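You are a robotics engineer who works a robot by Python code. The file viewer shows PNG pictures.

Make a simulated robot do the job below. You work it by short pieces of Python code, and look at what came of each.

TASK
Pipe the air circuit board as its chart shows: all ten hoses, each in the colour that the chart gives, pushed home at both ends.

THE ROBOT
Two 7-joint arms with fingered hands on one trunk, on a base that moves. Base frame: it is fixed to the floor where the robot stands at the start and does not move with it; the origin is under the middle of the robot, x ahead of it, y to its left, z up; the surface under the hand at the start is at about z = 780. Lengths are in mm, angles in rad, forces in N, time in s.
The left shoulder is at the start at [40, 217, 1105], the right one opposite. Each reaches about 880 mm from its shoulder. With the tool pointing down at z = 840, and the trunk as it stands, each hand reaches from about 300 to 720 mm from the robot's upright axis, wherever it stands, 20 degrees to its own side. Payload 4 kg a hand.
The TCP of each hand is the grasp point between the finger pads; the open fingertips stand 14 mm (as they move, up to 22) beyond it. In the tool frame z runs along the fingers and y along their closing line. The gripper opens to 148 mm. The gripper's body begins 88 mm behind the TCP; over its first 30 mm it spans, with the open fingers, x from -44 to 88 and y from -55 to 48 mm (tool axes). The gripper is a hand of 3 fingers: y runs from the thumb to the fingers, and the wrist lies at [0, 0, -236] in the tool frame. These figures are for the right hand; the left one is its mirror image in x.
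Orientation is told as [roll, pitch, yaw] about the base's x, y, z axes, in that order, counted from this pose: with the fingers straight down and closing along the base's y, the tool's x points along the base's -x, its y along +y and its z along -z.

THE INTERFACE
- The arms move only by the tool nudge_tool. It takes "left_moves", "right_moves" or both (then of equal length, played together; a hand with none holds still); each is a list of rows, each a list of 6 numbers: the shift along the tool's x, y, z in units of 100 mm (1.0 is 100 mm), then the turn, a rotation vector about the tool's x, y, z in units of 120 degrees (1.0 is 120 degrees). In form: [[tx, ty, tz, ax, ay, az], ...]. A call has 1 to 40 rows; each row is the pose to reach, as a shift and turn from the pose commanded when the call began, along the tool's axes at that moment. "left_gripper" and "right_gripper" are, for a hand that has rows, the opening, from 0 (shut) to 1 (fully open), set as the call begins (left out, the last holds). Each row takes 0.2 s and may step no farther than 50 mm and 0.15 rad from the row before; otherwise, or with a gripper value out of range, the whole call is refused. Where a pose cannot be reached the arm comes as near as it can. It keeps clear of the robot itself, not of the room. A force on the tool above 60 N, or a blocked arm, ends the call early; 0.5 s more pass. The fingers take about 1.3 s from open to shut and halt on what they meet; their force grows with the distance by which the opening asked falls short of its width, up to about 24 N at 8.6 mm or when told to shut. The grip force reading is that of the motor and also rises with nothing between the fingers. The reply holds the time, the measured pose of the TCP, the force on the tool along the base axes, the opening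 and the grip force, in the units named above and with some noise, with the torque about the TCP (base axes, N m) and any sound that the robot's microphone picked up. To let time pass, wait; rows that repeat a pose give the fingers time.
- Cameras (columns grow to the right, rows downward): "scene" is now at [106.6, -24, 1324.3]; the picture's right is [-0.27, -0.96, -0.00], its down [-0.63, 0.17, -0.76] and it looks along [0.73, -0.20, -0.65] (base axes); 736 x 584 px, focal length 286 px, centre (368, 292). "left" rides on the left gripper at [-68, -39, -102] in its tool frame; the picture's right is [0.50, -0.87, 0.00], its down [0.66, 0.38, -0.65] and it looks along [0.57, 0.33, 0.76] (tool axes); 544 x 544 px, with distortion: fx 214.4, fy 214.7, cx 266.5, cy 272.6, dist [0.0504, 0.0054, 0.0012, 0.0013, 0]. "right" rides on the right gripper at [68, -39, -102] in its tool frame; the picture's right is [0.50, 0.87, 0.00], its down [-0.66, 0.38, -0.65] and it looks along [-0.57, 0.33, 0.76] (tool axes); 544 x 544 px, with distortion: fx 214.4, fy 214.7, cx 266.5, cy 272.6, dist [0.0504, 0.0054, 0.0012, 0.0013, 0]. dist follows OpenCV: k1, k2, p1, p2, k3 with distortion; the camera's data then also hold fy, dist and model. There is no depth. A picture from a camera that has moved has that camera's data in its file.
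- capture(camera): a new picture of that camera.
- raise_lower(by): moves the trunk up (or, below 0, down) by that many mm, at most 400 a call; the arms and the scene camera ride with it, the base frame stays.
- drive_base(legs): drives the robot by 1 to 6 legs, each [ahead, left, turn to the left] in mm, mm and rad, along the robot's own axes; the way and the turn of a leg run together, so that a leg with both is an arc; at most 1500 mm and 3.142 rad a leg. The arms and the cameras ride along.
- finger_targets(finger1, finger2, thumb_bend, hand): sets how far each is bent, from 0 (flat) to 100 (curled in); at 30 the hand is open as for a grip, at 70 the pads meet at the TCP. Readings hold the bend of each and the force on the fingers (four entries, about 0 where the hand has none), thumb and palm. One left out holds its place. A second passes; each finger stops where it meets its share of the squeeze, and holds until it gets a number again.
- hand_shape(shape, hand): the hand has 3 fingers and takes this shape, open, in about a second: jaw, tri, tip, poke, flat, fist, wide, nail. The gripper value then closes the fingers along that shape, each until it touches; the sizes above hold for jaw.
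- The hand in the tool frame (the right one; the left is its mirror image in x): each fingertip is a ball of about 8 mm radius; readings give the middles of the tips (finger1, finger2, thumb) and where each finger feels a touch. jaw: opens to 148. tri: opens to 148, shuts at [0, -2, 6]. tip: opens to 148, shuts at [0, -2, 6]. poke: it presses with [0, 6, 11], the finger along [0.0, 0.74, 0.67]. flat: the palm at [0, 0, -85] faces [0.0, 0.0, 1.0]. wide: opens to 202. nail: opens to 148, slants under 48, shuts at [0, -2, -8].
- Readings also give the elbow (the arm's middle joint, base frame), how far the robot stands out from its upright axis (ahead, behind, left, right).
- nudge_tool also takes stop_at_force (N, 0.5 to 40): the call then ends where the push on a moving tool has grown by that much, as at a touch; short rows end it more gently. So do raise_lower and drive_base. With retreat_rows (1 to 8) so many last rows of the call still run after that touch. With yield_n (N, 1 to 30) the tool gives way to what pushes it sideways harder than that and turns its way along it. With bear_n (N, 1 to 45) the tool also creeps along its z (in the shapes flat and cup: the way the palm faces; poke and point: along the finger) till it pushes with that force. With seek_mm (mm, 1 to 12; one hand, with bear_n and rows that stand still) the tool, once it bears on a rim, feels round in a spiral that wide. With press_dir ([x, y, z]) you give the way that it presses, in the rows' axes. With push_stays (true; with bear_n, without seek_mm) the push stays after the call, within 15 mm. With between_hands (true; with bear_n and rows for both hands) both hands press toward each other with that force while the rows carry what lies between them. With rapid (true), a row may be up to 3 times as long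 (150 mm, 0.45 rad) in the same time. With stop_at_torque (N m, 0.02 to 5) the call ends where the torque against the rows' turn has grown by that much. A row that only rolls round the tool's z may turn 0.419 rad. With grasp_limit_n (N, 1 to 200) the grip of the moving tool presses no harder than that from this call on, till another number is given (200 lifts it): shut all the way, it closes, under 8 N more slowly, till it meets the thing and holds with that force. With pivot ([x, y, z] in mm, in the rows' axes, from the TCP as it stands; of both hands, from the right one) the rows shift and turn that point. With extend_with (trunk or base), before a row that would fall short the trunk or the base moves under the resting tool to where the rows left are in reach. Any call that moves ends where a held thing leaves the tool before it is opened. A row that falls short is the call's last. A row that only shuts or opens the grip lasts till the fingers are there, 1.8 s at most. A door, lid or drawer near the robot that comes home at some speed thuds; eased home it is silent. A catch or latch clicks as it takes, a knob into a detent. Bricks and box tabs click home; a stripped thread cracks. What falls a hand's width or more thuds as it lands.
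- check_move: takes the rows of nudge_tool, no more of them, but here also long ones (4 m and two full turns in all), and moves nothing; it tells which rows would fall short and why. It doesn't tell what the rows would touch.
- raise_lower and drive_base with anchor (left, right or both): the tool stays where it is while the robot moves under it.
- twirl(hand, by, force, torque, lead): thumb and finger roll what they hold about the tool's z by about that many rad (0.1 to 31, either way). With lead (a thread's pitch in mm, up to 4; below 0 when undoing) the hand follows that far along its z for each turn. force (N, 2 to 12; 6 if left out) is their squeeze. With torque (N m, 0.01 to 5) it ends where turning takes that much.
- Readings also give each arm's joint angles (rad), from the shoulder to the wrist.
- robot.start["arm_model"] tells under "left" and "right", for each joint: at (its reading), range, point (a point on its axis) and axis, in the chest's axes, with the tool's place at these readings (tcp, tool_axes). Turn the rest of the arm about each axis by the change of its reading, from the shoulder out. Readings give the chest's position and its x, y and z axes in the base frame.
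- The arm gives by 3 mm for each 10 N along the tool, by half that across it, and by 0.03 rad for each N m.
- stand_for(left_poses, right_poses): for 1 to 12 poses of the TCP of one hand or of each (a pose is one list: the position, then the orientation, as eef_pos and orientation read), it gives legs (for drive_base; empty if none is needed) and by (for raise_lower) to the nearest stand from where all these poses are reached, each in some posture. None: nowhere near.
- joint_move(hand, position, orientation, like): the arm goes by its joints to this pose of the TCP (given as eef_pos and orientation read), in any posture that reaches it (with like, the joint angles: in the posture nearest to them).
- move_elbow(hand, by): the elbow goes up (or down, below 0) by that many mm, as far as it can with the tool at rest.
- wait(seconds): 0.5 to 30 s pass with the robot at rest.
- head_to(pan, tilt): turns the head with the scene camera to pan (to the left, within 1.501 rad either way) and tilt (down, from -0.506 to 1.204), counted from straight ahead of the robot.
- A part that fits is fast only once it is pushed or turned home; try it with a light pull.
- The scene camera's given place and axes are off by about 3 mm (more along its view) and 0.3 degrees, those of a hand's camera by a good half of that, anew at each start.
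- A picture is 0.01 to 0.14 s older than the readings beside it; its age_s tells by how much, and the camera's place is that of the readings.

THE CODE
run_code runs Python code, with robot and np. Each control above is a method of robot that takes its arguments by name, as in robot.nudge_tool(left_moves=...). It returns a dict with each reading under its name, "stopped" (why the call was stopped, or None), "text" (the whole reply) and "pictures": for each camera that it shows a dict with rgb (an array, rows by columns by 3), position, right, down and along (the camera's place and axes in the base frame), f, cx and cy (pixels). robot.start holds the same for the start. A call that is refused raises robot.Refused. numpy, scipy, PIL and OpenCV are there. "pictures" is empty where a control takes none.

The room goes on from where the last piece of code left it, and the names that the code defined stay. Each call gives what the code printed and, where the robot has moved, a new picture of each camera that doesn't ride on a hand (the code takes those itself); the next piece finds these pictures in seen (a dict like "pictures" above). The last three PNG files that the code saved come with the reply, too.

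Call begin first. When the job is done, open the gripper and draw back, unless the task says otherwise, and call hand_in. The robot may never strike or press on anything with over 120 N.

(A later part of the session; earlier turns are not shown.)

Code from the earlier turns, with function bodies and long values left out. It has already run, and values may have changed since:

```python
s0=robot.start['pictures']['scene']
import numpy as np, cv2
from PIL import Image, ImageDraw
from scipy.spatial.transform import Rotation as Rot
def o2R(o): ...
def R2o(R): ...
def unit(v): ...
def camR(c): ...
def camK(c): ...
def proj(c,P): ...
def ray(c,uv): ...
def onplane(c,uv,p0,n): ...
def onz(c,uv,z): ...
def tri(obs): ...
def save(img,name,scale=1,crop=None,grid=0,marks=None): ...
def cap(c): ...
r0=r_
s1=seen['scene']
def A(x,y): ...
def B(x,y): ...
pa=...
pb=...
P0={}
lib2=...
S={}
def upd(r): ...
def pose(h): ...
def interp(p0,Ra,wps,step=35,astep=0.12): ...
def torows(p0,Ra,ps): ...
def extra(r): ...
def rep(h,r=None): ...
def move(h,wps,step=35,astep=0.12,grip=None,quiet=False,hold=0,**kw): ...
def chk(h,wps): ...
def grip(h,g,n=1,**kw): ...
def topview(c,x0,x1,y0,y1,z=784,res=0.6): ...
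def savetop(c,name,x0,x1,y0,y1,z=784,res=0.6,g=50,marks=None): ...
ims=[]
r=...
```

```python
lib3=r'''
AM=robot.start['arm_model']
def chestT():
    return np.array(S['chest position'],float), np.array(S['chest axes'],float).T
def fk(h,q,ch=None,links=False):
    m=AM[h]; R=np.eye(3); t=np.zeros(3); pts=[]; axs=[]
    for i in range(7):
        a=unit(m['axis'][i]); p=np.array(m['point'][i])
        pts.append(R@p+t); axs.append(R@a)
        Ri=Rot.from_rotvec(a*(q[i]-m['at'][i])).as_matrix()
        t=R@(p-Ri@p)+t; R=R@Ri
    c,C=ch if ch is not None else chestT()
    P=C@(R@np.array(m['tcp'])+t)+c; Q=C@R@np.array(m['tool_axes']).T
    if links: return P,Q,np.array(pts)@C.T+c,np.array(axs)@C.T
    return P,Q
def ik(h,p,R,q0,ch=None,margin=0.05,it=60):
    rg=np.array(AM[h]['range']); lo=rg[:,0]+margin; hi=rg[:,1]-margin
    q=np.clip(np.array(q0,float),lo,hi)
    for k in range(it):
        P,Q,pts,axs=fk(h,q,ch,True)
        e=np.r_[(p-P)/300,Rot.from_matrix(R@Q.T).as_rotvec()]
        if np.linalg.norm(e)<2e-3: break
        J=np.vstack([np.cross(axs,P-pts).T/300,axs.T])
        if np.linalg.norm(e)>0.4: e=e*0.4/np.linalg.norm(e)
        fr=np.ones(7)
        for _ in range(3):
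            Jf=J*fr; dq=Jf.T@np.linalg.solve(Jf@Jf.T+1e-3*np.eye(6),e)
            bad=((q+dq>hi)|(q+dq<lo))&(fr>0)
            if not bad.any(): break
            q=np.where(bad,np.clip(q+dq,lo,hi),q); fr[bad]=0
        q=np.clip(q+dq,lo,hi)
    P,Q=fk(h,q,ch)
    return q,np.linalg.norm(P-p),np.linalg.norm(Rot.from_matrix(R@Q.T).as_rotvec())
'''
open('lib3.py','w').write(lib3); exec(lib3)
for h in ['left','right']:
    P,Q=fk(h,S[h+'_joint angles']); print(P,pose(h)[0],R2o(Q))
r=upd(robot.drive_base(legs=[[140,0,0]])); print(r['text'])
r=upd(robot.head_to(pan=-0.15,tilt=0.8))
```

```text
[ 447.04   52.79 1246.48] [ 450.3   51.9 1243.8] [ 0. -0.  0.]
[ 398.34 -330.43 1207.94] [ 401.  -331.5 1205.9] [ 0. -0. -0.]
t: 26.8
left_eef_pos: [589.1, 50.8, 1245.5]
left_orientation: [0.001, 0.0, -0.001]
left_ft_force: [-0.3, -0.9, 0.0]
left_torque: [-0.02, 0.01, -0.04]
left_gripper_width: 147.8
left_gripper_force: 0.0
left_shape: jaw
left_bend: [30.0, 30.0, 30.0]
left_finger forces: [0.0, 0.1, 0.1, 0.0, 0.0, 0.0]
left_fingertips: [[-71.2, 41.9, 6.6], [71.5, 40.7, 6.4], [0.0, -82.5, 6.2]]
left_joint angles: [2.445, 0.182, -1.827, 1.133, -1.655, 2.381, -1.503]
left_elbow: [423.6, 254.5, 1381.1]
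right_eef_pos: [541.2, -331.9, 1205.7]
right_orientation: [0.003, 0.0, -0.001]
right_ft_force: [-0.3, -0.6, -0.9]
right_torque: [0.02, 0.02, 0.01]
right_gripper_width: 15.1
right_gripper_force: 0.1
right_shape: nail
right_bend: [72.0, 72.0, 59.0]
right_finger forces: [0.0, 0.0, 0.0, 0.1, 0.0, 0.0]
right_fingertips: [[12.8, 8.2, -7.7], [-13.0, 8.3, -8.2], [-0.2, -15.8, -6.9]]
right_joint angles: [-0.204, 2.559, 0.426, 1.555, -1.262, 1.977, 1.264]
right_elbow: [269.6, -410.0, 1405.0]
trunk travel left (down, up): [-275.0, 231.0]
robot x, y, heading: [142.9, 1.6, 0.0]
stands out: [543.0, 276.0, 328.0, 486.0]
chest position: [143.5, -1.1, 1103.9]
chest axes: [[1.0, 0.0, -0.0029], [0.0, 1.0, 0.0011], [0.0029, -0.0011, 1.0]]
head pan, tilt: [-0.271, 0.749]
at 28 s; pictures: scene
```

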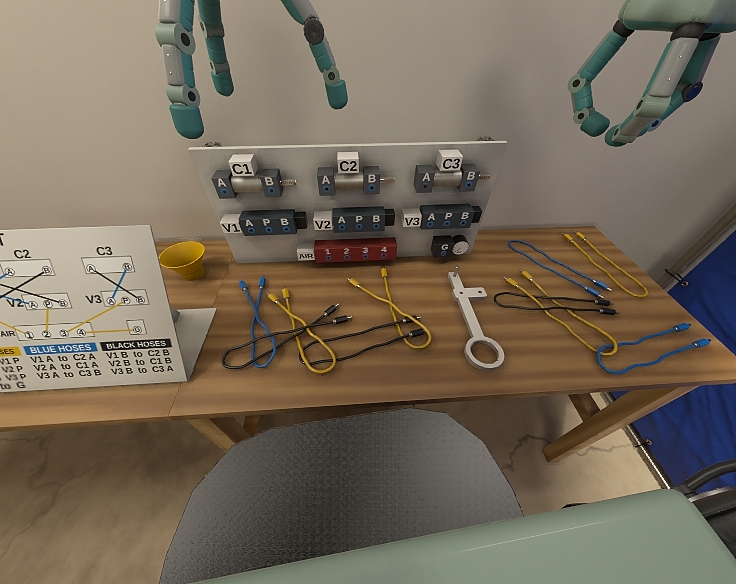

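```python
upd(robot.hand_shape(shape='tip',hand='right'))
wp=[([600,-250,1050],o2R([0,-0.2,0.1])),([740,-90,850],o2R([0,-0.35,0.3]))]
print(chk('right',wp))
r=move('right',wp,grip=0.6)
print(S['right_joint angles'],S['right_elbow'])
c1=cap('right'); save(c1,'a.png',2)
```

```text
right hand would fall short: row 2 (row 2: joint 1, 2 at its end (1 is at the shoulder); short by 107.0 mm and 0.087 rad; another posture of the arm reaches the last pose; with extend_with the robot looks for a place from which the rows are in reach)
right fingertips at the last pose, as now bent (base frame): [[667.0, -69.0, 820.0], [792.0, -30.0, 868.0], [766.0, -167.0, 844.0]]
right p [ 688.7 -149.1  921.1] o [0.007, -0.297, 0.229] F [-0.5, 0.5, -0.4] w 90.0 gf 0.1 | right hand out of reach, approached as far as the arm can: row 12 (row 12: joint 1, 2 at its end (1 is at the shoulder); short by 8.0 mm and 0.0 rad) | right joints allow a turn about the tool's z of: [0.698, -5.236]
[-1.152, 2.555, 1.105, 1.85, -1.909, 1.288, 2.222] [474.7, -397.2, 1221.3]
at 32 s; pictures: scene, a.png
```

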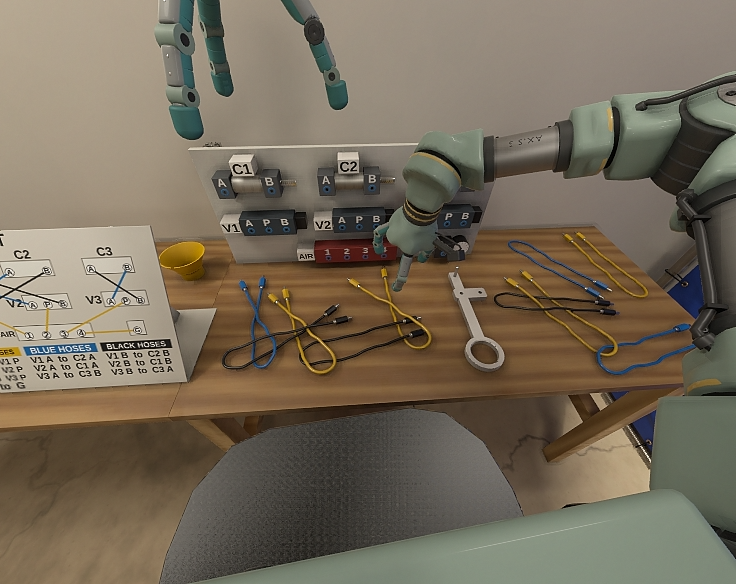

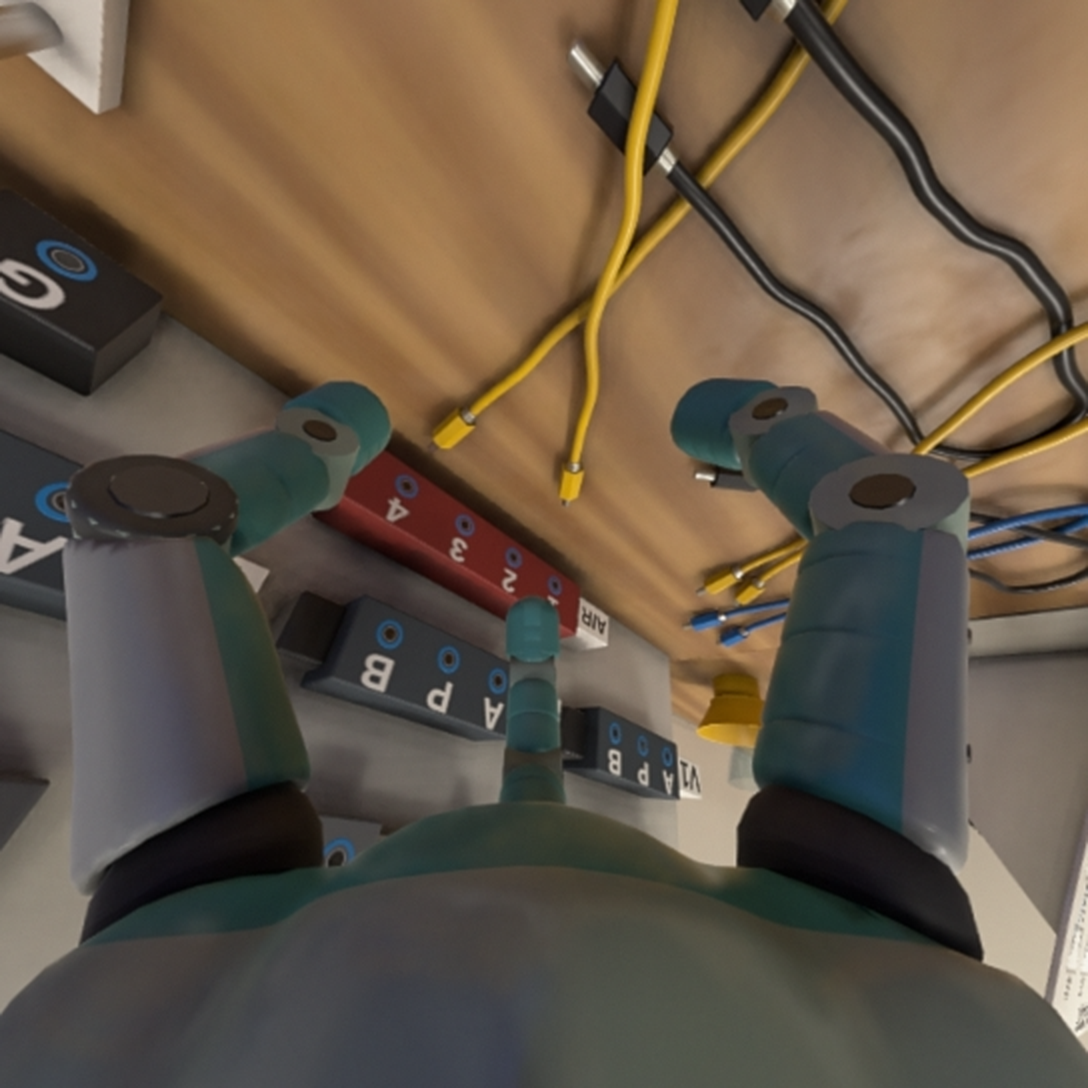

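```python
rng=np.random.default_rng(0)
def sols(h,p,R,n=40,ch=None):
    rg=np.array(AM[h]['range']); out=[]
    for i in range(n):
        q,e,a=ik(h,np.array(p,float),R,rng.uniform(rg[:,0],rg[:,1]),ch)
        if e<2 and a<0.01:
            m=np.minimum(q-rg[:,0],rg[:,1]-q).min(); out.append((m,q,fk(h,q,ch,True)[2][3]))
    return sorted(out,key=lambda x:-x[0])
for m,q,e in sols('right',[700,-150,900],o2R([0,-0.5,0.0]),60)[:25]: print(round(m,2),q,e)
save(c1,'a.png',8,(275,10,355,100))
```

```text
0.54 [ 1.57  0.65 -1.56  1.98  1.63 -1.76  0.33] [ 491.14 -412.52 1104.88]
0.54 [ 1.9   0.59 -2.02  1.98  1.57 -1.35  0.32] [ 488.03 -395.63 1196.32]
0.36 [ 1.68  0.64 -1.71  1.98 -2.51  1.63  2.49] [ 490.82 -410.92 1134.22]
0.34 [ 1.66  0.64 -1.69  1.98 -2.52  1.65  2.47] [ 490.91 -411.39 1129.75]
0.27 [ 1.57  0.65 -1.57  1.98 -2.6   1.75  2.39] [ 491.16 -412.5  1106.6 ]
0.24 [ 2.1   0.46 -2.33  1.98  1.53 -1.04  0.32] [ 482.08 -360.29 1258.09]
0.15 [ 2.16  0.41 -2.42  1.98  1.51 -0.93  0.33] [ 479.39 -344.49 1276.36]
0.11 [ 1.42  0.63 -1.35  1.98 -2.76  1.95  2.21] [ 490.7  -408.73 1063.66]
0.06 [ 1.38  0.63 -1.3   1.98 -2.8   2.    2.16] [ 490.39 -406.67 1053.21]
0.06 [ 2.13  0.44 -2.38  1.98 -2.14  0.98  2.95] [ 480.64 -351.67 1268.46]
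0.05 [ 1.37  0.62 -1.29  1.98 -2.81  2.01  2.16] [ 490.34 -406.33 1051.75]
0.05 [ 1.03  0.45 -0.78  1.98  2.81  2.6   1.46] [ 482.28 -354.87  948.28]
0.05 [ 2.21  0.35 -2.52  1.98  1.49 -0.82  0.34] [ 476.18 -325.06 1294.44]
0.05 [ 0.96  0.38 -0.67  1.98  1.9  -2.81  0.55] [ 479.01 -334.65  926.98]
0.05 [ 0.96  0.38 -0.67  1.98  2.54  2.81  1.19] [ 479.   -334.57  926.91]
0.05 [ 0.96  0.38 -0.67  1.98  1.9  -2.81  0.54] [ 478.99 -334.35  926.74]
at 32 s; pictures: a.png
```

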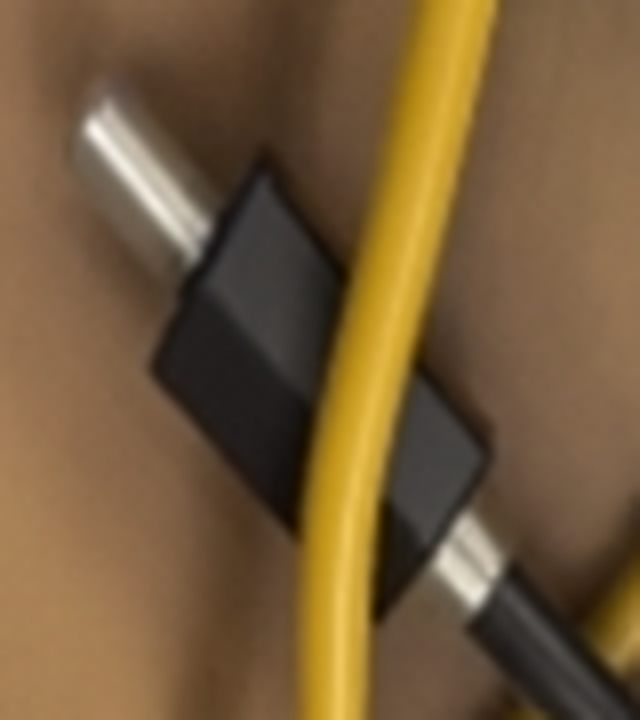

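```python
r=move('right',([560,-330,1120],o2R([0,-0.3,0.0])))
QR=np.array([1.7,0.62,-1.75,1.9,1.6,-1.6,0.33])
q,e,a=ik('right',np.array([580,-330,1100.]),o2R([0,-0.4,0]),QR); print(q,e,a)
try:
    r=upd(robot.joint_move(hand='right',position=[580,-330,1100],orientation=[0,-0.4,0],like=list(map(float,q)))); rep('right',r)
except robot.Refused as e: print(e)
print(S['right_joint angles'],S['right_elbow'])
for m,q,e in sols('left',[700,150,900],Rot.from_euler('y',-0.5).as_matrix()@o2R([0,0,np.pi]),40)[:10]: print(round(m,2),q,e)
```

```text
right p [ 558.2 -327.6 1119.7] o [0.0, -0.305, -0.001] F [-0.1, 0.2, 0.4] w 90.0 gf 0.0 | right joints allow a turn about the tool's z of: [1.222, -4.712]
[ 2.28  1.13 -1.71  2.07  2.42 -2.    0.03] 0.14781609387257488 0.0006151633016538442
right p [ 579.1 -329.7 1100.4] o [-0.003, -0.403, -0.002] F [-0.1, 0.2, -0.8] w 90.0 gf 0.1 | 
[2.292, 1.127, -1.7, 2.072, 2.433, -2.018, 0.042] [320.2, -534.0, 1220.6]
0.54 [ 1.18  0.55 -1.02  1.97  1.72 -2.29  0.38] [487.16 385.98 995.49]
0.54 [ 1.22  0.57 -1.07  1.97  1.71 -2.23  0.37] [ 487.89  391.35 1006.68]
0.48 [ 1.13  0.52 -0.94  1.97  1.74 -2.38  0.4 ] [485.9  377.56 980.15]
0.47 [ 1.12  0.52 -0.93  1.97  1.75 -2.4   0.4 ] [485.71 376.31 978.06]
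0.4 [ 1.8   0.62 -1.88  1.97 -2.4   1.48  2.6 ] [ 488.86  404.46 1167.44]
0.38 [ 1.7   0.64 -1.74  1.97 -2.48  1.6   2.5 ] [ 489.91  410.07 1139.3 ]
0.36 [ 1.08  0.48 -0.85  1.97  1.77 -2.5   0.43] [484.14 366.   962.52]
0.3 [ 2.06  0.5  -2.26  1.97  1.55 -1.1   0.31] [ 482.63  369.56 1244.33]
0.25 [ 1.55  0.65 -1.54  1.97 -2.61  1.78  2.36] [ 490.55  412.27 1099.59]
0.24 [ 2.11  0.46 -2.33  1.97  1.54 -1.03  0.31] [ 480.98  359.98 1257.38]
at 41 s; pictures: scene
```

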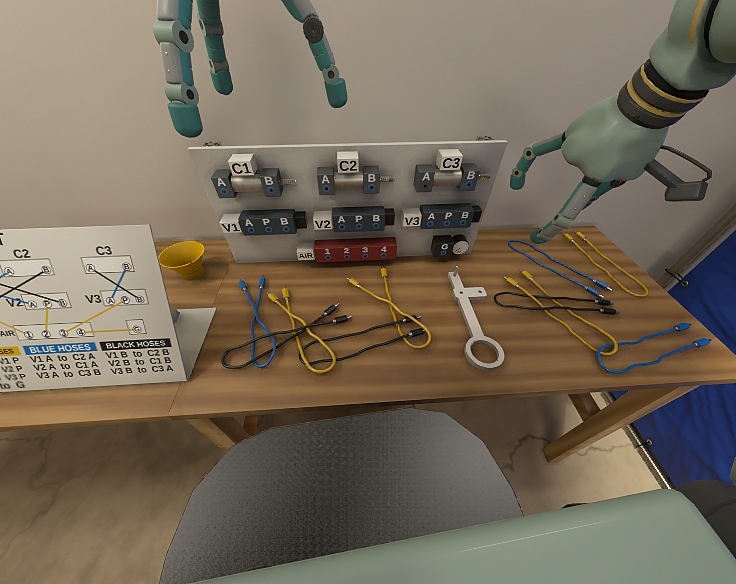

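```python
s2=seen['scene']
print('chart top right',tri([(s0,(131,233)),(s2,(151,225)),(s1,(383,201))]))
RL=Rot.from_euler('y',-0.4).as_matrix()@o2R([0,0,np.pi])
q,e,a=ik('left',np.array([600,260,1220.]),RL,np.array(S['right_joint angles'])); print(q,e,a,R2o(RL))
try:
    r=upd(robot.joint_move(hand='left',position=[600,260,1220],orientation=list(map(float,R2o(RL))),like=list(map(float,q)))); rep('left',r)
except robot.Refused as e: print(e)
print(S['left_joint angles'],S['left_elbow'])
wp=[([660,-150,950],o2R([0,-0.3,0.0])),([700,-10,825],o2R([0,-0.2,0.0]))]
print(chk('right',wp))
```

```text
chart top right (array([ 729.74,  298.56, 1039.11]), [0.9, 2.3, 0.8])
[ 2.45  0.81 -1.7   1.72  2.68 -2.16  0.1 ] 0.003223241533927177 8.179933452142169e-06 [0.   0.4  3.14]
left p [ 600.9  259.3 1220.4] o [-0.001, 0.396, 3.138] F [0.2, -0.4, -0.6] w 147.8 gf 0.1 | 
[2.468, 0.812, -1.714, 1.73, 2.691, -2.15, 0.096] [356.0, 461.6, 1314.6]
every row is in reach
right fingertips at the last pose, as now bent (base frame): [[655.0, 17.0, 812.0], [743.0, 17.0, 829.0], [700.0, -62.0, 820.0]]
at 49 s; pictures: scene
```

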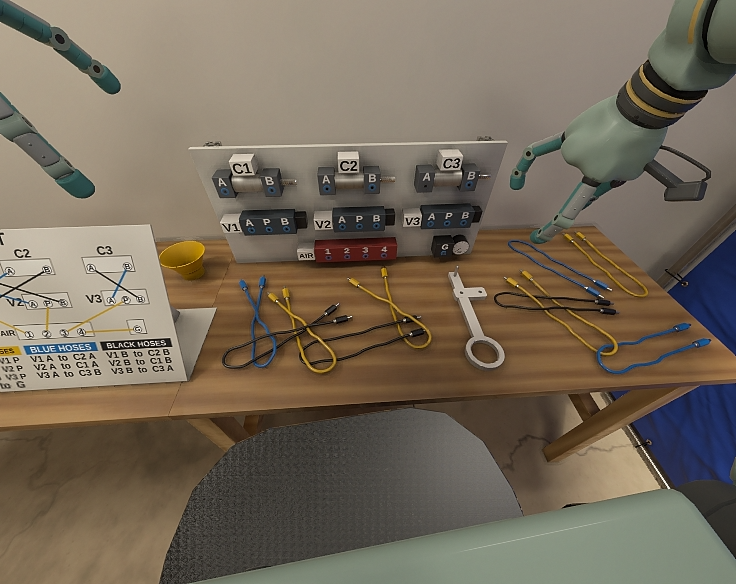

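```python
r=move('right',[([660,-150,950],o2R([0,-0.3,0.0])),([775,-60,830],o2R([0,-0.45,0.0]))],grip=0.6)
c2=cap('right'); save(c2,'a.png',2.2,(60,60,480,480),grid=20)
print(S['right_joint angles'],S['right_elbow'])
r=move('right',([775,-20,822],o2R([0,-0.4,0.9])))
c3=cap('right'); save(c3,'b.png',2.2,(60,60,480,480),grid=20)
```

```text
right p [773.7 -59.2 831.2] o [0.0, -0.448, 0.001] F [0.7, -0.8, 0.5] w 90.0 gf 0.1 | right joints allow a turn about the tool's z of: [2.793, -3.142]
[1.553, 0.319, -1.733, 1.504, 1.557, -1.484, 0.152] [535.4, -299.9, 1094.1]
right p [775.1 -19.4 821.3] o [0.005, -0.403, 0.899] F [-0.4, -0.1, 0.6] w 90.0 gf 0.1 | right joints allow a turn about the tool's z of: [4.712, -1.92]
at 55 s; pictures: scene, a.png, b.png
```

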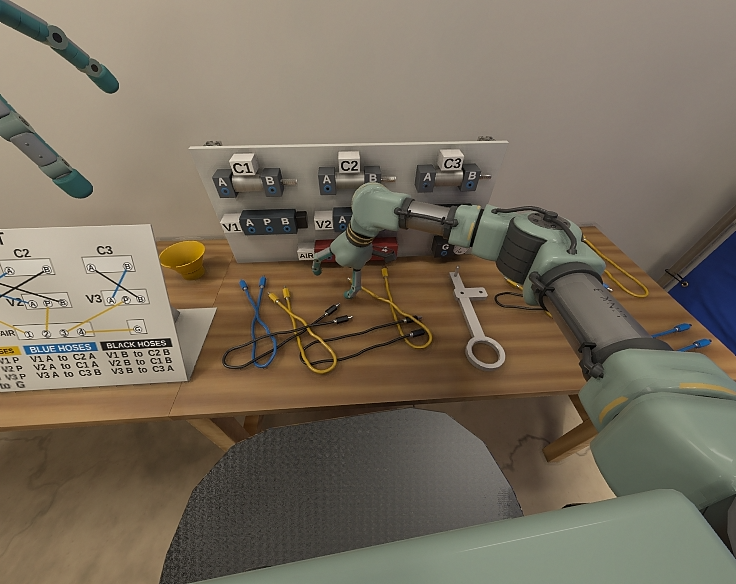

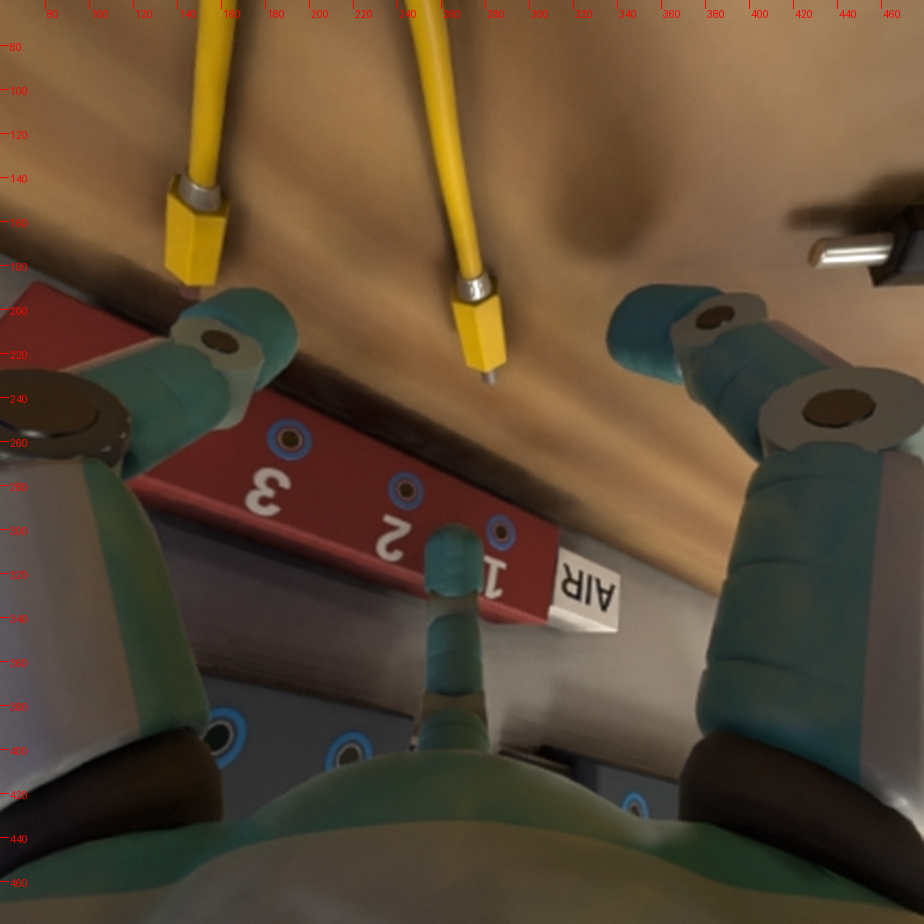

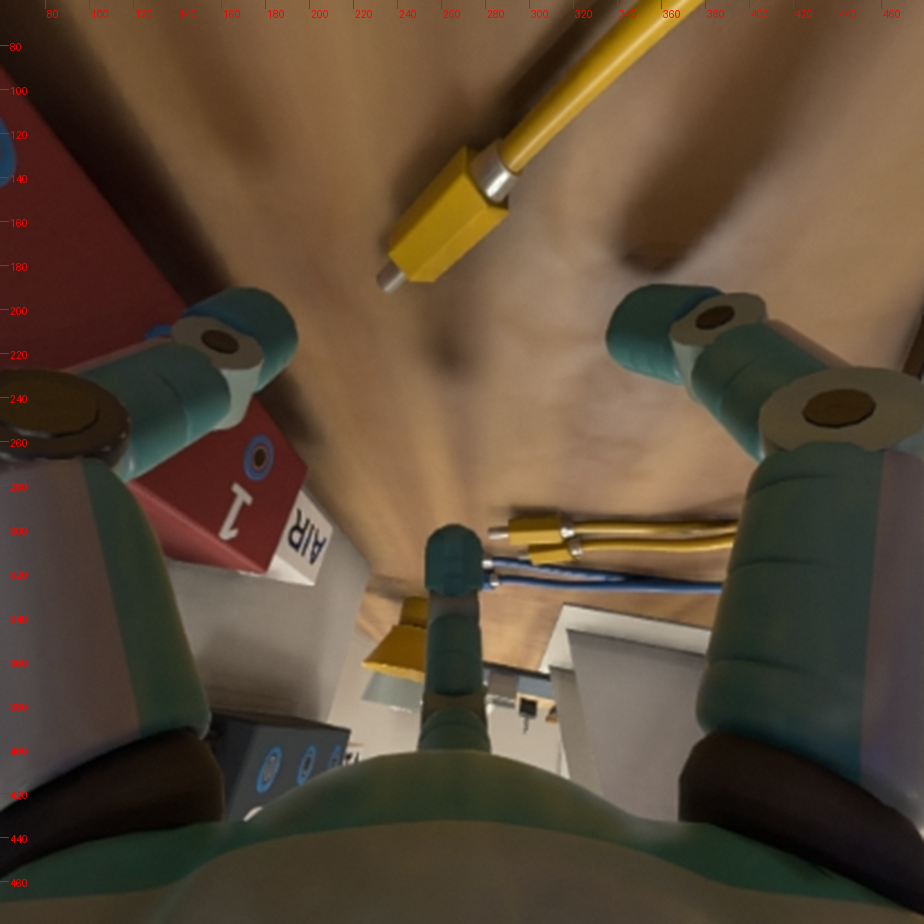

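```python
r=move('right',[([765,-40,845],o2R([0,-0.3,0.0])),([770,-70,815],Rot.from_euler('y',-0.2).as_matrix()@o2R([0,0,-1.2]))],grip=0.6)
c4=cap('right'); save(c4,'a.png',2.2,(60,60,480,480),grid=20)
save(c3,'b.png',10,(220,115,310,200),grid=10)
```

```text
right p [771.  -70.3 815.2] o [0.19, -0.072, -1.206] F [0.0, -0.2, 0.1] w 90.0 gf 0.1 | right joints allow a turn about the tool's z of: [2.269, -4.189]
at 59 s; pictures: scene, a.png, b.png
```

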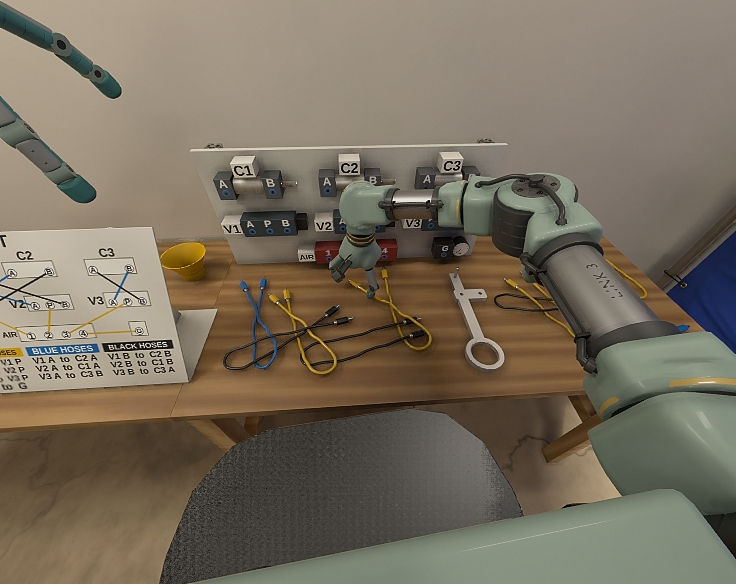

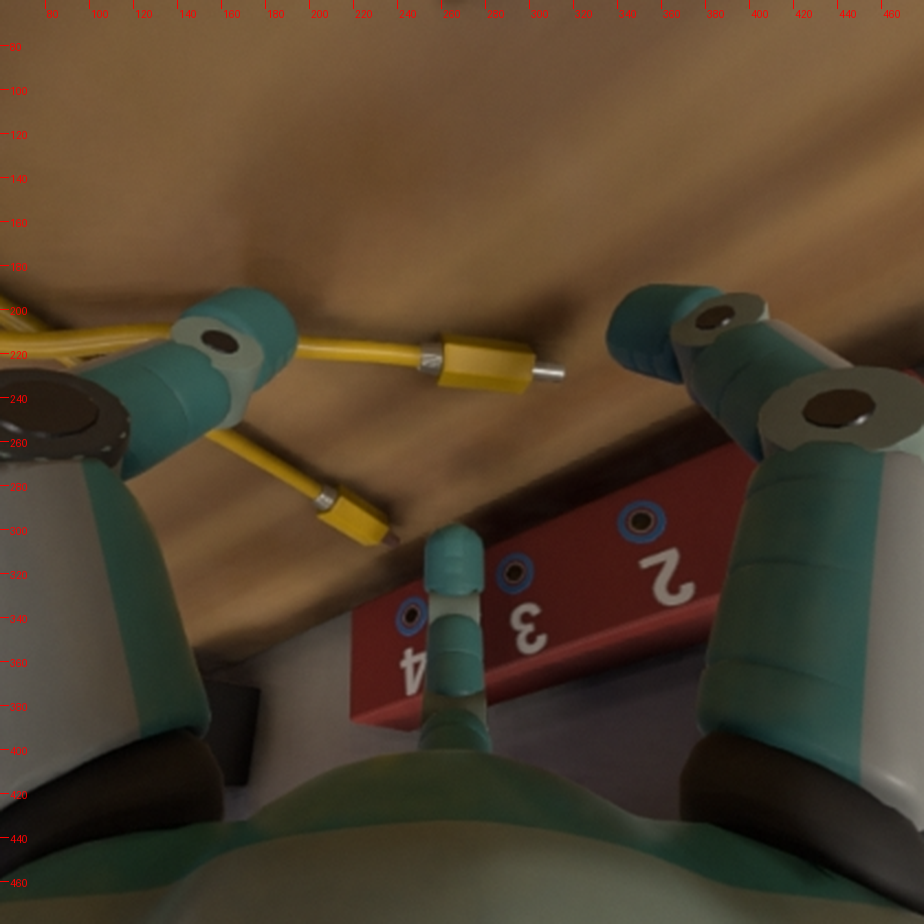

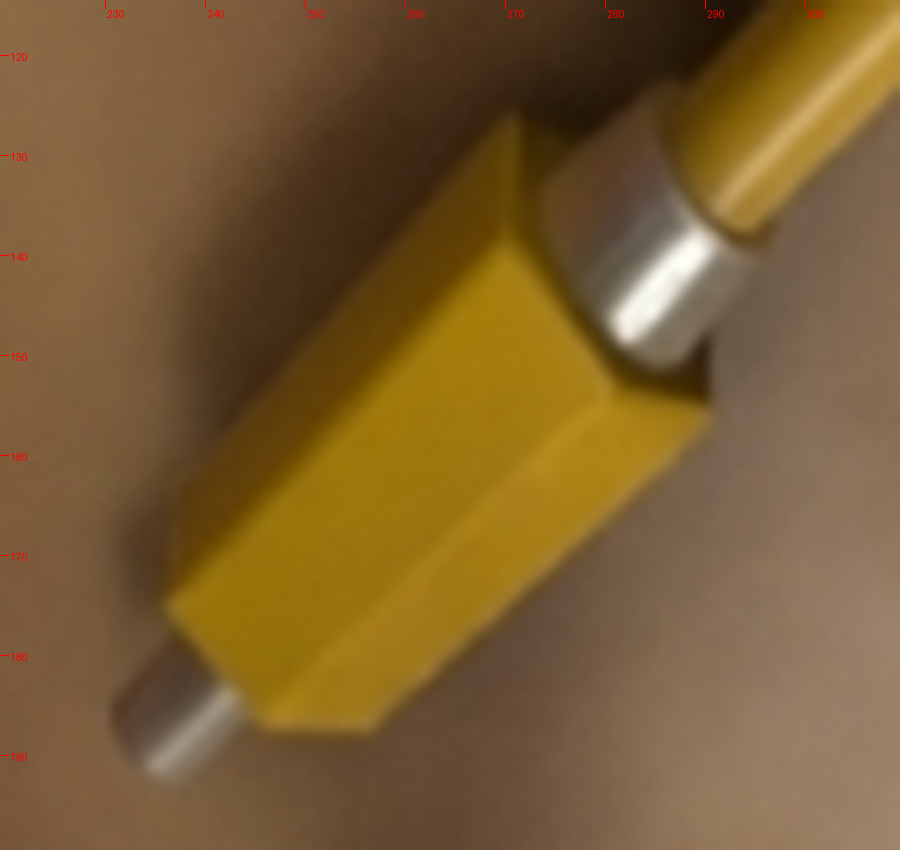

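```python
def Z(x,y): return (60+x/2.2-.5,60+y/2.2-.5)
T,e=tri([(c4,Z(565,374)),(c3,(235,187)),(c2,Z(490,378))]); print(T,e)
Fe,e=tri([(c4,Z(420,357)),(c3,(291,130)),(c2,Z(470,279))]); print(Fe,e,np.linalg.norm(T-Fe))
zz=(T[2]+Fe[2])/2
pp=[onz(c4,Z(*u),zz) for u in [(565,374),(532,371),(441,360),(420,357)]]
print([round(np.linalg.norm(p-pp[0]),1) for p in pp])
d=(T-np.array(c4['position']))@c4['along']; print('mm/px',d/214.4, 'body',49/2.2*d/214.4,'tip',15/2.2*d/214.4,'hose',22/2.2*d/214.4)
print('A1',tri([(c2,Z(501,532)),(c3,Z(259,457)),(c1,(555/2-.25,586/2-.25))]))
print('A2',tri([(c2,Z(406,490)),(c4,Z(641,521)),(c1,(514/2-.25,557/2-.25))]))
print('A3',tri([(c2,Z(289,439)),(c4,Z(514,573)),(c1,(464/2-.25,525/2-.25))]))
print('A4',tri([(c4,Z(411,616)),(c1,(406/2-.25,486/2-.25))]))
save(c4,'a.png',10,(240,200,330,250),grid=10)
save(c4,'b.png',12,(330,278,375,315),grid=10)
```

```text
[798.84 -42.41 785.38] [0.7, 1.1, 0.4]
[761.55 -71.65 787.08] [2.8, 1.7, 2.2] 47.411904597016076
[np.float64(0.0), np.float64(11.4), np.float64(41.2), np.float64(47.7)]
mm/px 0.7221101798938684 body 16.08336309763616 tip 4.923478499276374 hose 7.221101798938683
A1 (array([853.16,   4.63, 818.8 ]), [1.0, 0.9, 0.5])
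A2 (array([845.08, -47.8 , 819.71]), [0.5, 0.9, 0.4])
A3 (array([841.59, -98.1 , 819.85]), [0.1, 1.2, 0.6])
A4 (array([ 837.05, -147.89,  820.06]), [0.9, 0.6])
at 59 s; pictures: a.png, b.png
```

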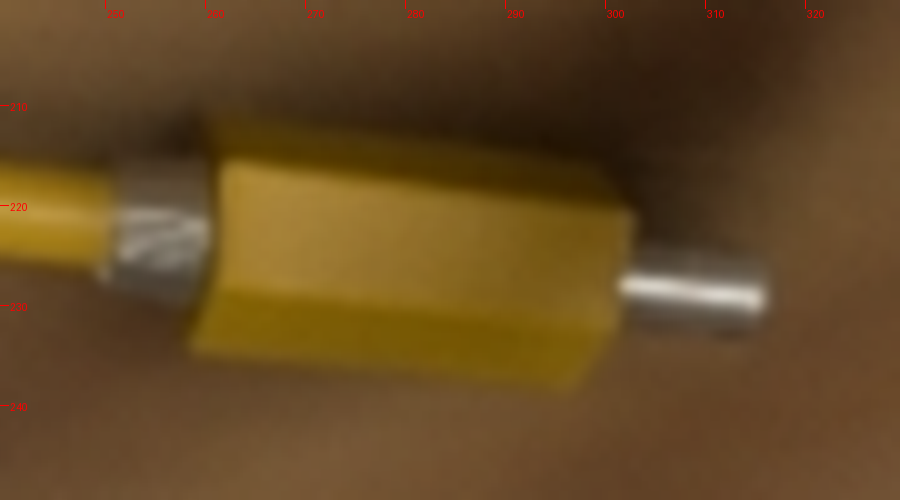

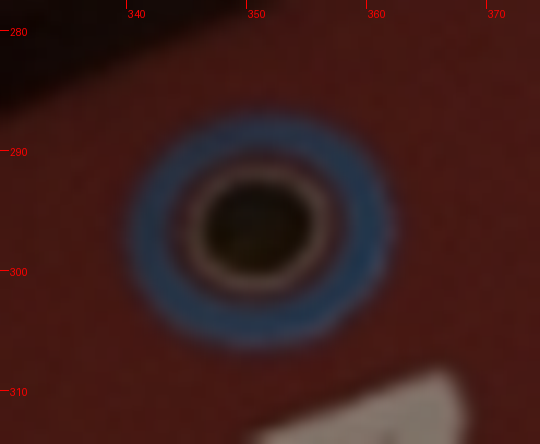

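```python
def Rg(head,th,roll=0):
    # thumb forward-up, fingers straddle; head = plug heading, th = lean from vertical
    z=np.array([np.sin(th),0,-np.cos(th)]); y=np.array([-np.cos(th),0,-np.sin(th)]); x=np.cross(y,z)
    return Rot.from_euler('z',head).as_matrix()@Rot.from_euler('x',roll).as_matrix()@np.array([x,y,z]).T
hd=np.radians(38)
wp=[([730,-90,880],o2R([0,-0.3,0.0])),([730,-95,880],Rg(hd,np.radians(45)))]
print(chk('right',wp))
r=move('right',wp,grip=0.3); print(S['right_joint angles'],S['right_elbow'])
for b in [(60,60,55),(63,63,60),(66,66,65),(68,68,68),(70,70,50),(75,75,50),(60,60,75)]:
    r=upd(robot.finger_targets(finger1=b[0],finger2=b[1],thumb_bend=b[2],hand='right'))
    print(b,S['right_shape'],S['right_bend'],S['right_fingertips'],S['right_finger forces'],S['right_gripper_width'],S['right_gripper_force'],extra(r))
save(cap('right'),'a.png',1.5)
```

```text
right hand would fall short: row 2 (row 2: joint 3, 7 at its end (1 is at the shoulder); short by 2.0 mm and 0.541 rad; another posture of the arm reaches the last pose; with extend_with the robot looks for a place from which the rows are in reach)
right fingertips at the last pose, as now bent (base frame): [[745.0, -139.0, 858.0], [690.0, -68.0, 858.0], [762.0, -69.0, 913.0]]
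right p [728.4 -96.  880.9] o [-0.781, 0.0, 2.237] F [0.1, 0.3, 0.4] w 43.3 gf 0.2 | right joints allow a turn about the tool's z of: [5.236, -1.745]
[1.557, 0.745, -1.751, 1.95, 1.173, -0.902, -2.082] [467.0, -443.6, 1100.0]
(60, 60, 55) fingers [60.0, 60.0, 55.0] [[22.9, 13.4, 6.4], [-23.0, 12.6, 6.3], [0.0, -35.7, 6.0]] [0.0, 0.0, 0.1, 0.0, 0.1, 0.0] 38.9 0.1 
(63, 63, 60) fingers [63.0, 63.0, 60.0] [[18.2, 9.5, 7.0], [-18.1, 9.9, 5.7], [0.3, -26.3, 6.3]] [0.0, 0.1, 0.0, 0.0, 0.0, 0.0] 25.9 0.1 
(66, 66, 65) fingers [66.0, 66.0, 65.0] [[13.3, 8.1, 6.0], [-13.7, 7.0, 5.8], [0.5, -17.7, 5.9]] [0.1, 0.0, 0.0, 0.1, 0.1, 0.0] 13.4 0.0 
(68, 68, 68) fingers [68.0, 68.0, 68.0] [[10.2, 7.0, 5.8], [-9.9, 5.8, 5.6], [0.6, -12.3, 5.9]] [0.0, 0.1, 0.0, 0.0, 0.1, 0.0] 5.2 0.1 
(70, 70, 50) fingers [70.0, 69.0, 51.0] [[6.8, 4.9, 5.3], [-8.1, 4.9, 5.8], [-0.7, -45.6, 6.6]] [0.0, 0.0, 0.0, 0.0, 0.0, 0.0] 34.2 0.0 
(75, 75, 50) fingers [72.0, 72.0, 51.0] [[6.2, 1.0, 2.9], [-6.2, 1.2, 1.9], [-0.7, -45.6, 6.6]] [0.1, 0.0, 0.1, 0.0, 0.0, 0.0] 31.1 0.1 
(60, 60, 75) fingers [60.0, 60.0, 74.0] [[23.5, 12.8, 5.9], [-23.0, 13.4, 5.8], [0.2, 0.3, 1.0]] [0.1, 0.1, 0.0, 0.0, 0.0, 0.0] 12.0 0.0
at 73 s; pictures: scene, a.png
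```

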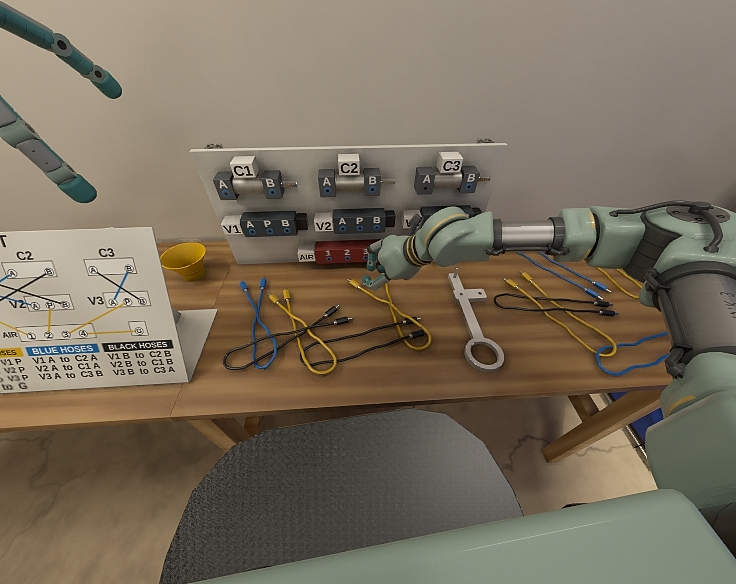

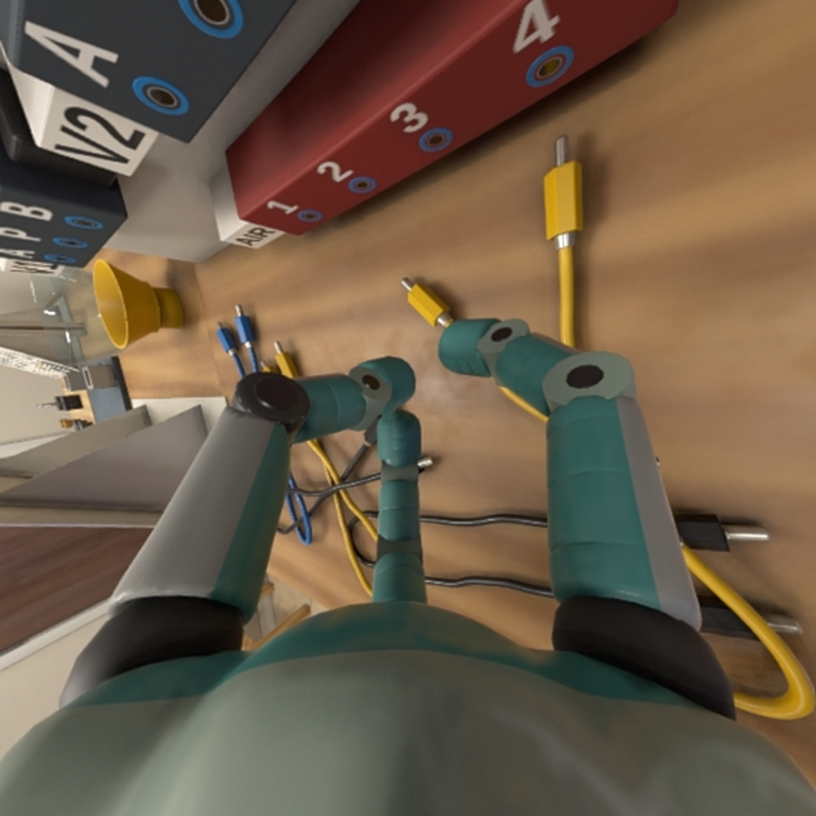

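```python
def fing(h,a=None,b=None,t=None,quiet=False):
    kw={}
    if a is not None: kw['finger1']=a
    if b is not None: kw['finger2']=b
    if t is not None: kw['thumb_bend']=t
    r=upd(robot.finger_targets(hand=h,**kw))
    if not quiet: print(S[h+'_bend'],S[h+'_fingertips'],S[h+'_finger forces'],'F',S[h+'_ft_force'],extra(r))
    return r
fing('right',61,61,58)
d=np.array([np.cos(hd),np.sin(hd),0]); T=np.array([798.8,-42.4,786.5])
R=Rg(hd,np.radians(45)); G=T-33.5*d
AB=np.array([0,9,6.])
r=move('right',(G-R@AB+[0,0,25],R))
c=cap('right'); save(c,'a.png',4,(170,130,400,330),grid=20,marks=proj(c,[T,T-11.5*d,G,T-41.5*d,T-47.5*d]))
```

```text
[61.0, 61.0, 57.0] [[21.0, 12.5, 6.2], [-21.7, 11.4, 6.2], [0.5, -32.2, 6.0]] [0.0, 0.0, 0.0, 0.0, 0.0, 0.1] F [-0.3, -0.1, -0.2] 
right p [773.7 -60.9 821.7] o [-0.779, 0.0, 2.237] F [-0.8, -0.3, -0.7] w 34.3 gf 0.0 | right joints allow a turn about the tool's z of: [5.934, -1.92]
at 75 s; pictures: scene, a.png
```

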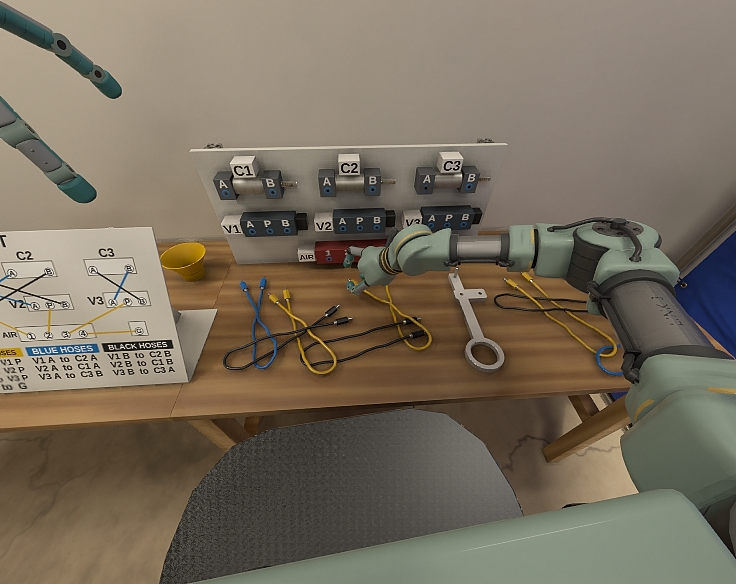

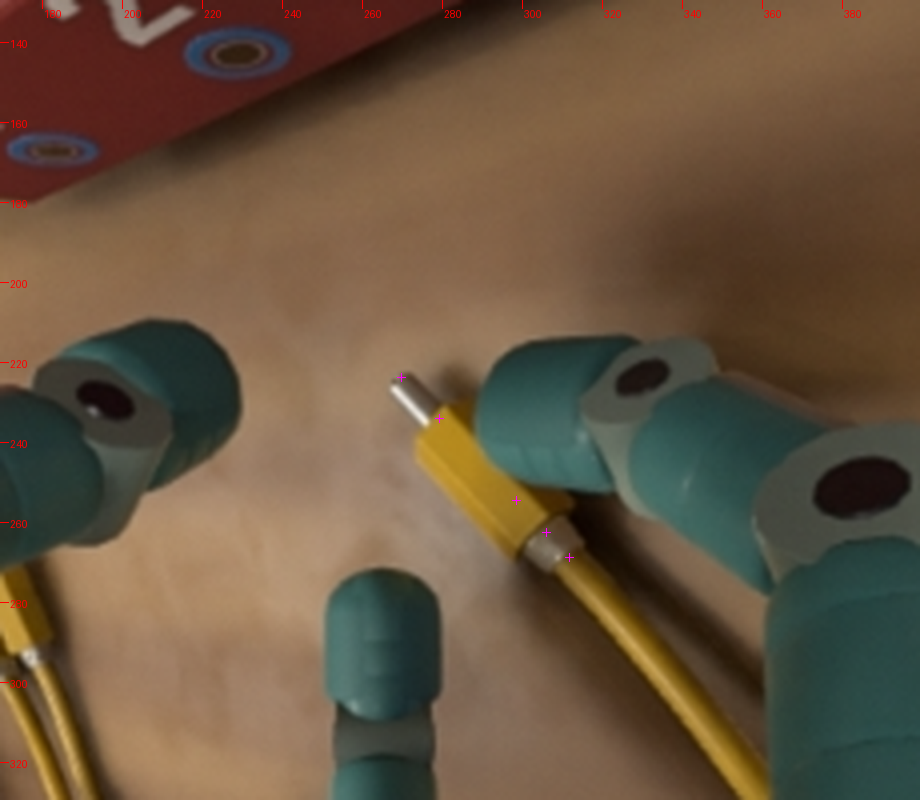

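```python
p,_=pose('right')
r=move('right',(p+[0,0,-30],R),step=3,stop_at_force=3)
def tips(h):
    p,R=pose(h); return np.array(S[h+'_fingertips'])@R.T+p
print(tips('right'),S['right_finger forces'])
ca=cap('right')
r=fing('right',72,72); print(r['text'])
print(tips('right'))
cb=cap('right')
def two(cs,name='a.png',crop=(170,150,370,330),sc=3.5,grid=20,marks=None):
    Image.fromarray(np.hstack([np.array(save(c,None,sc,crop,grid,None if marks is None else proj(c,marks))) for c in cs])).save(name)
two([ca,cb])
```

```text
right p [775.8 -58.8 802. ] o [-0.794, 0.001, 2.234] F [1.5, 1.1, 3.4] w 35.2 gf 1.8 | right joints allow a turn about the tool's z of: [6.109, -2.094] | stopped in row 10 (right hand): the force on the tool changed by as much as was asked; the commanded pose now lies on the row's line, as far along as the tool got
[[783.66 -78.31 787.97]
 [759.33 -46.81 787.29]
 [797.26 -42.65 820.76]] [1.8, 2.0, 0.0, 0.1, 0.0, 0.0]
[65.0, 65.0, 57.0] [[15.0, 8.2, 6.5], [-13.3, 7.9, 6.6], [0.5, -32.2, 6.0]] [0.2, 0.2, 0.0, 0.0, 0.0, 0.0] F [0.2, 0.2, 0.8] 
t: 78.4
left_eef_pos: [599.9, 261.4, 1219.8]
left_orientation: [0.001, 0.396, 3.138]
left_ft_force: [0.5, 0.6, 0.1]
left_mean force: [0.12, -0.23, -0.16]
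left_torque: [0.0, -0.02, 0.03]
left_gripper_width: 147.8
left_gripper_force: 0.1
left_shape: jaw
left_bend: [30.0, 30.0, 30.0]
left_finger forces: [0.0, 0.1, 0.0, 0.0, 0.1, 0.0]
left_fingertips: [[-71.2, 41.9, 6.6], [71.5, 40.7, 6.4], [0.0, -82.5, 6.2]]
left_joint angles: [2.464, 0.82, -1.714, 1.749, 2.683, -2.142, 0.101]
left_elbow: [354.2, 461.5, 1320.0]
right_eef_pos: [774.3, -61.2, 800.9]
right_orientation: [-0.791, 0.001, 2.235]
right_ft_force: [0.2, 0.2, 0.8]
right_mean force: [0.39, 0.21, 1.43]
right_torque: [0.01, 0.02, 0.01]
right_gripper_width: 27.4
right_gripper_force: 0.1
right_shape: fingers
right_bend: [65.0, 65.0, 57.0]
right_finger forces: [0.2, 0.2, 0.0, 0.0, 0.0, 0.0]
right_fingertips: [[15.0, 8.2, 6.5], [-13.3, 7.9, 6.6], [0.5, -32.2, 6.0]]
right_joint angles: [1.389, 0.579, -1.749, 1.665, 1.028, -0.752, -2.157]
right_elbow: [497.3, -393.0, 1046.2]
trunk travel left (down, up): [-279.0, 226.0]
robot x, y, heading: [142.8, 1.6, 0.0]
stands out: [668.0, 276.0, 535.0, 462.0]
chest position: [145.2, 1.0, 1108.6]
chest axes: [[1.0, -0.0001, -0.0042], [0.0001, 1.0, -0.0005], [0.0042, 0.0005, 1.0]]
head pan, tilt: [-0.15, 0.799]
[[782.65 -73.72 790.51]
 [765.43 -51.27 790.63]
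 [795.78 -44.99 819.58]]
at 78 s; pictures: scene, a.png
```

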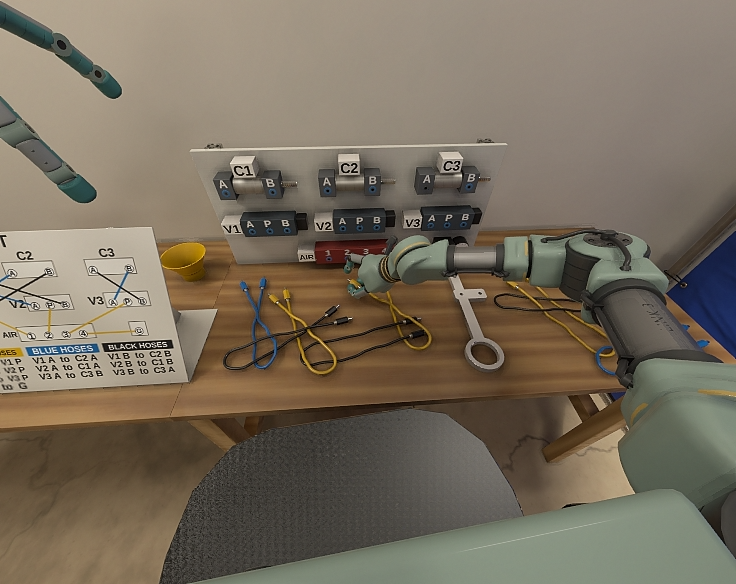

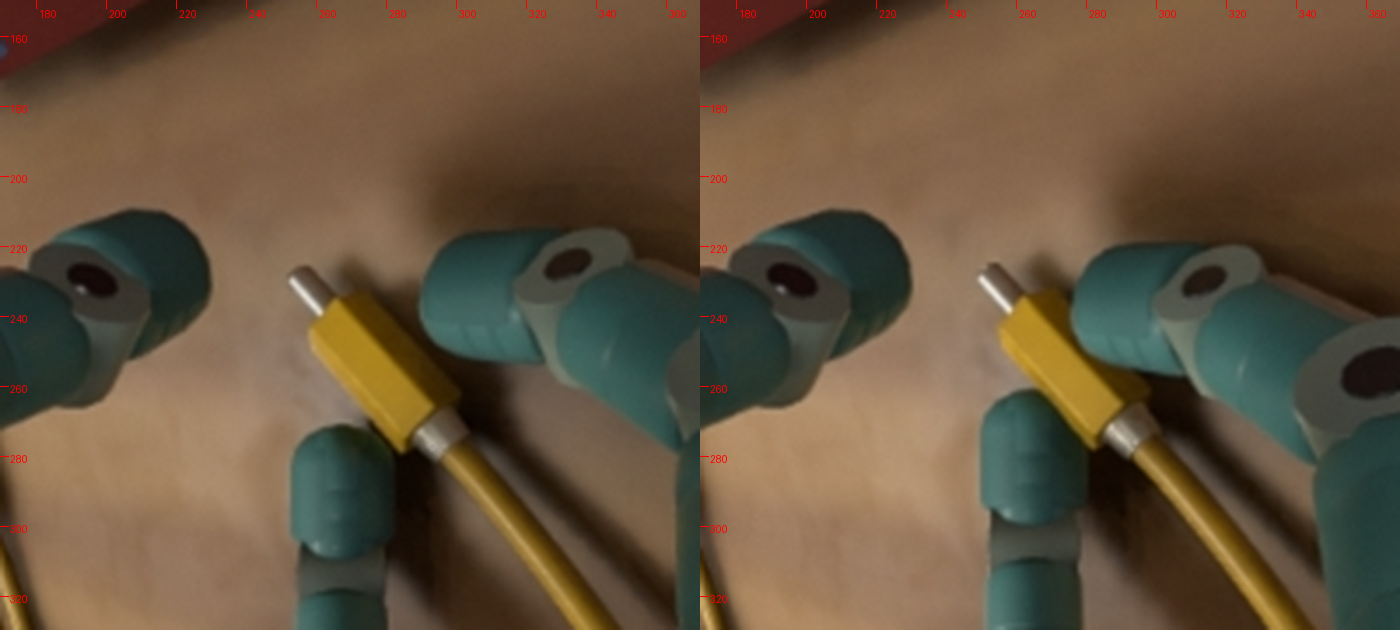

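```python
def fs(h): print(S[h+'_bend'],S[h+'_fingertips'],S[h+'_finger forces'],'F',S[h+'_ft_force'],'gf',S[h+'_gripper_force'])
upd(robot.wait(seconds=1)); fs('right')
upd(robot.wait(seconds=2)); fs('right')
r=fing('right',80,80)
upd(robot.wait(seconds=1)); fs('right')
print([k for k in S if 'right' in k])
two([cap('right')])
```

```text
[65.0, 65.0, 57.0] [[15.0, 8.2, 6.5], [-13.3, 7.9, 6.6], [0.5, -32.2, 6.0]] [0.3, 0.2, 0.1, 0.0, 0.0, 0.0] F [-0.8, 0.2, -0.9] gf 0.1
[65.0, 65.0, 57.0] [[15.0, 8.2, 6.5], [-13.3, 7.9, 6.6], [0.5, -32.2, 6.0]] [0.1, 0.2, 0.0, 0.0, 0.0, 0.0] F [0.4, 0.6, -0.5] gf 0.1
[68.0, 69.0, 57.0] [[11.7, 2.4, 5.0], [-11.8, 1.6, 5.3], [0.5, -32.2, 6.0]] [10.1, 10.3, 0.1, 0.1, 0.0, 0.0] F [0.0, 0.0, 0.1] 
[69.0, 69.0, 57.0] [[11.7, 2.4, 5.0], [-11.8, 1.6, 5.3], [0.5, -32.2, 6.0]] [10.0, 10.1, 0.1, 0.0, 0.0, 0.0] F [1.0, 0.3, 0.6] gf 10.1
['right_eef_pos', 'right_orientation', 'right_ft_force', 'right_torque', 'right_gripper_width', 'right_gripper_force', 'right_shape', 'right_bend', 'right_finger forces', 'right_fingertips', 'right_joint angles', 'right_elbow', 'right_mean force', "right joints allow a turn about the tool's z of", 'right hand out of reach, approached as far as the arm can', 'right_touch', 'stopped in row 10 (right hand)']
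at 83 s; pictures: scene, a.png
```

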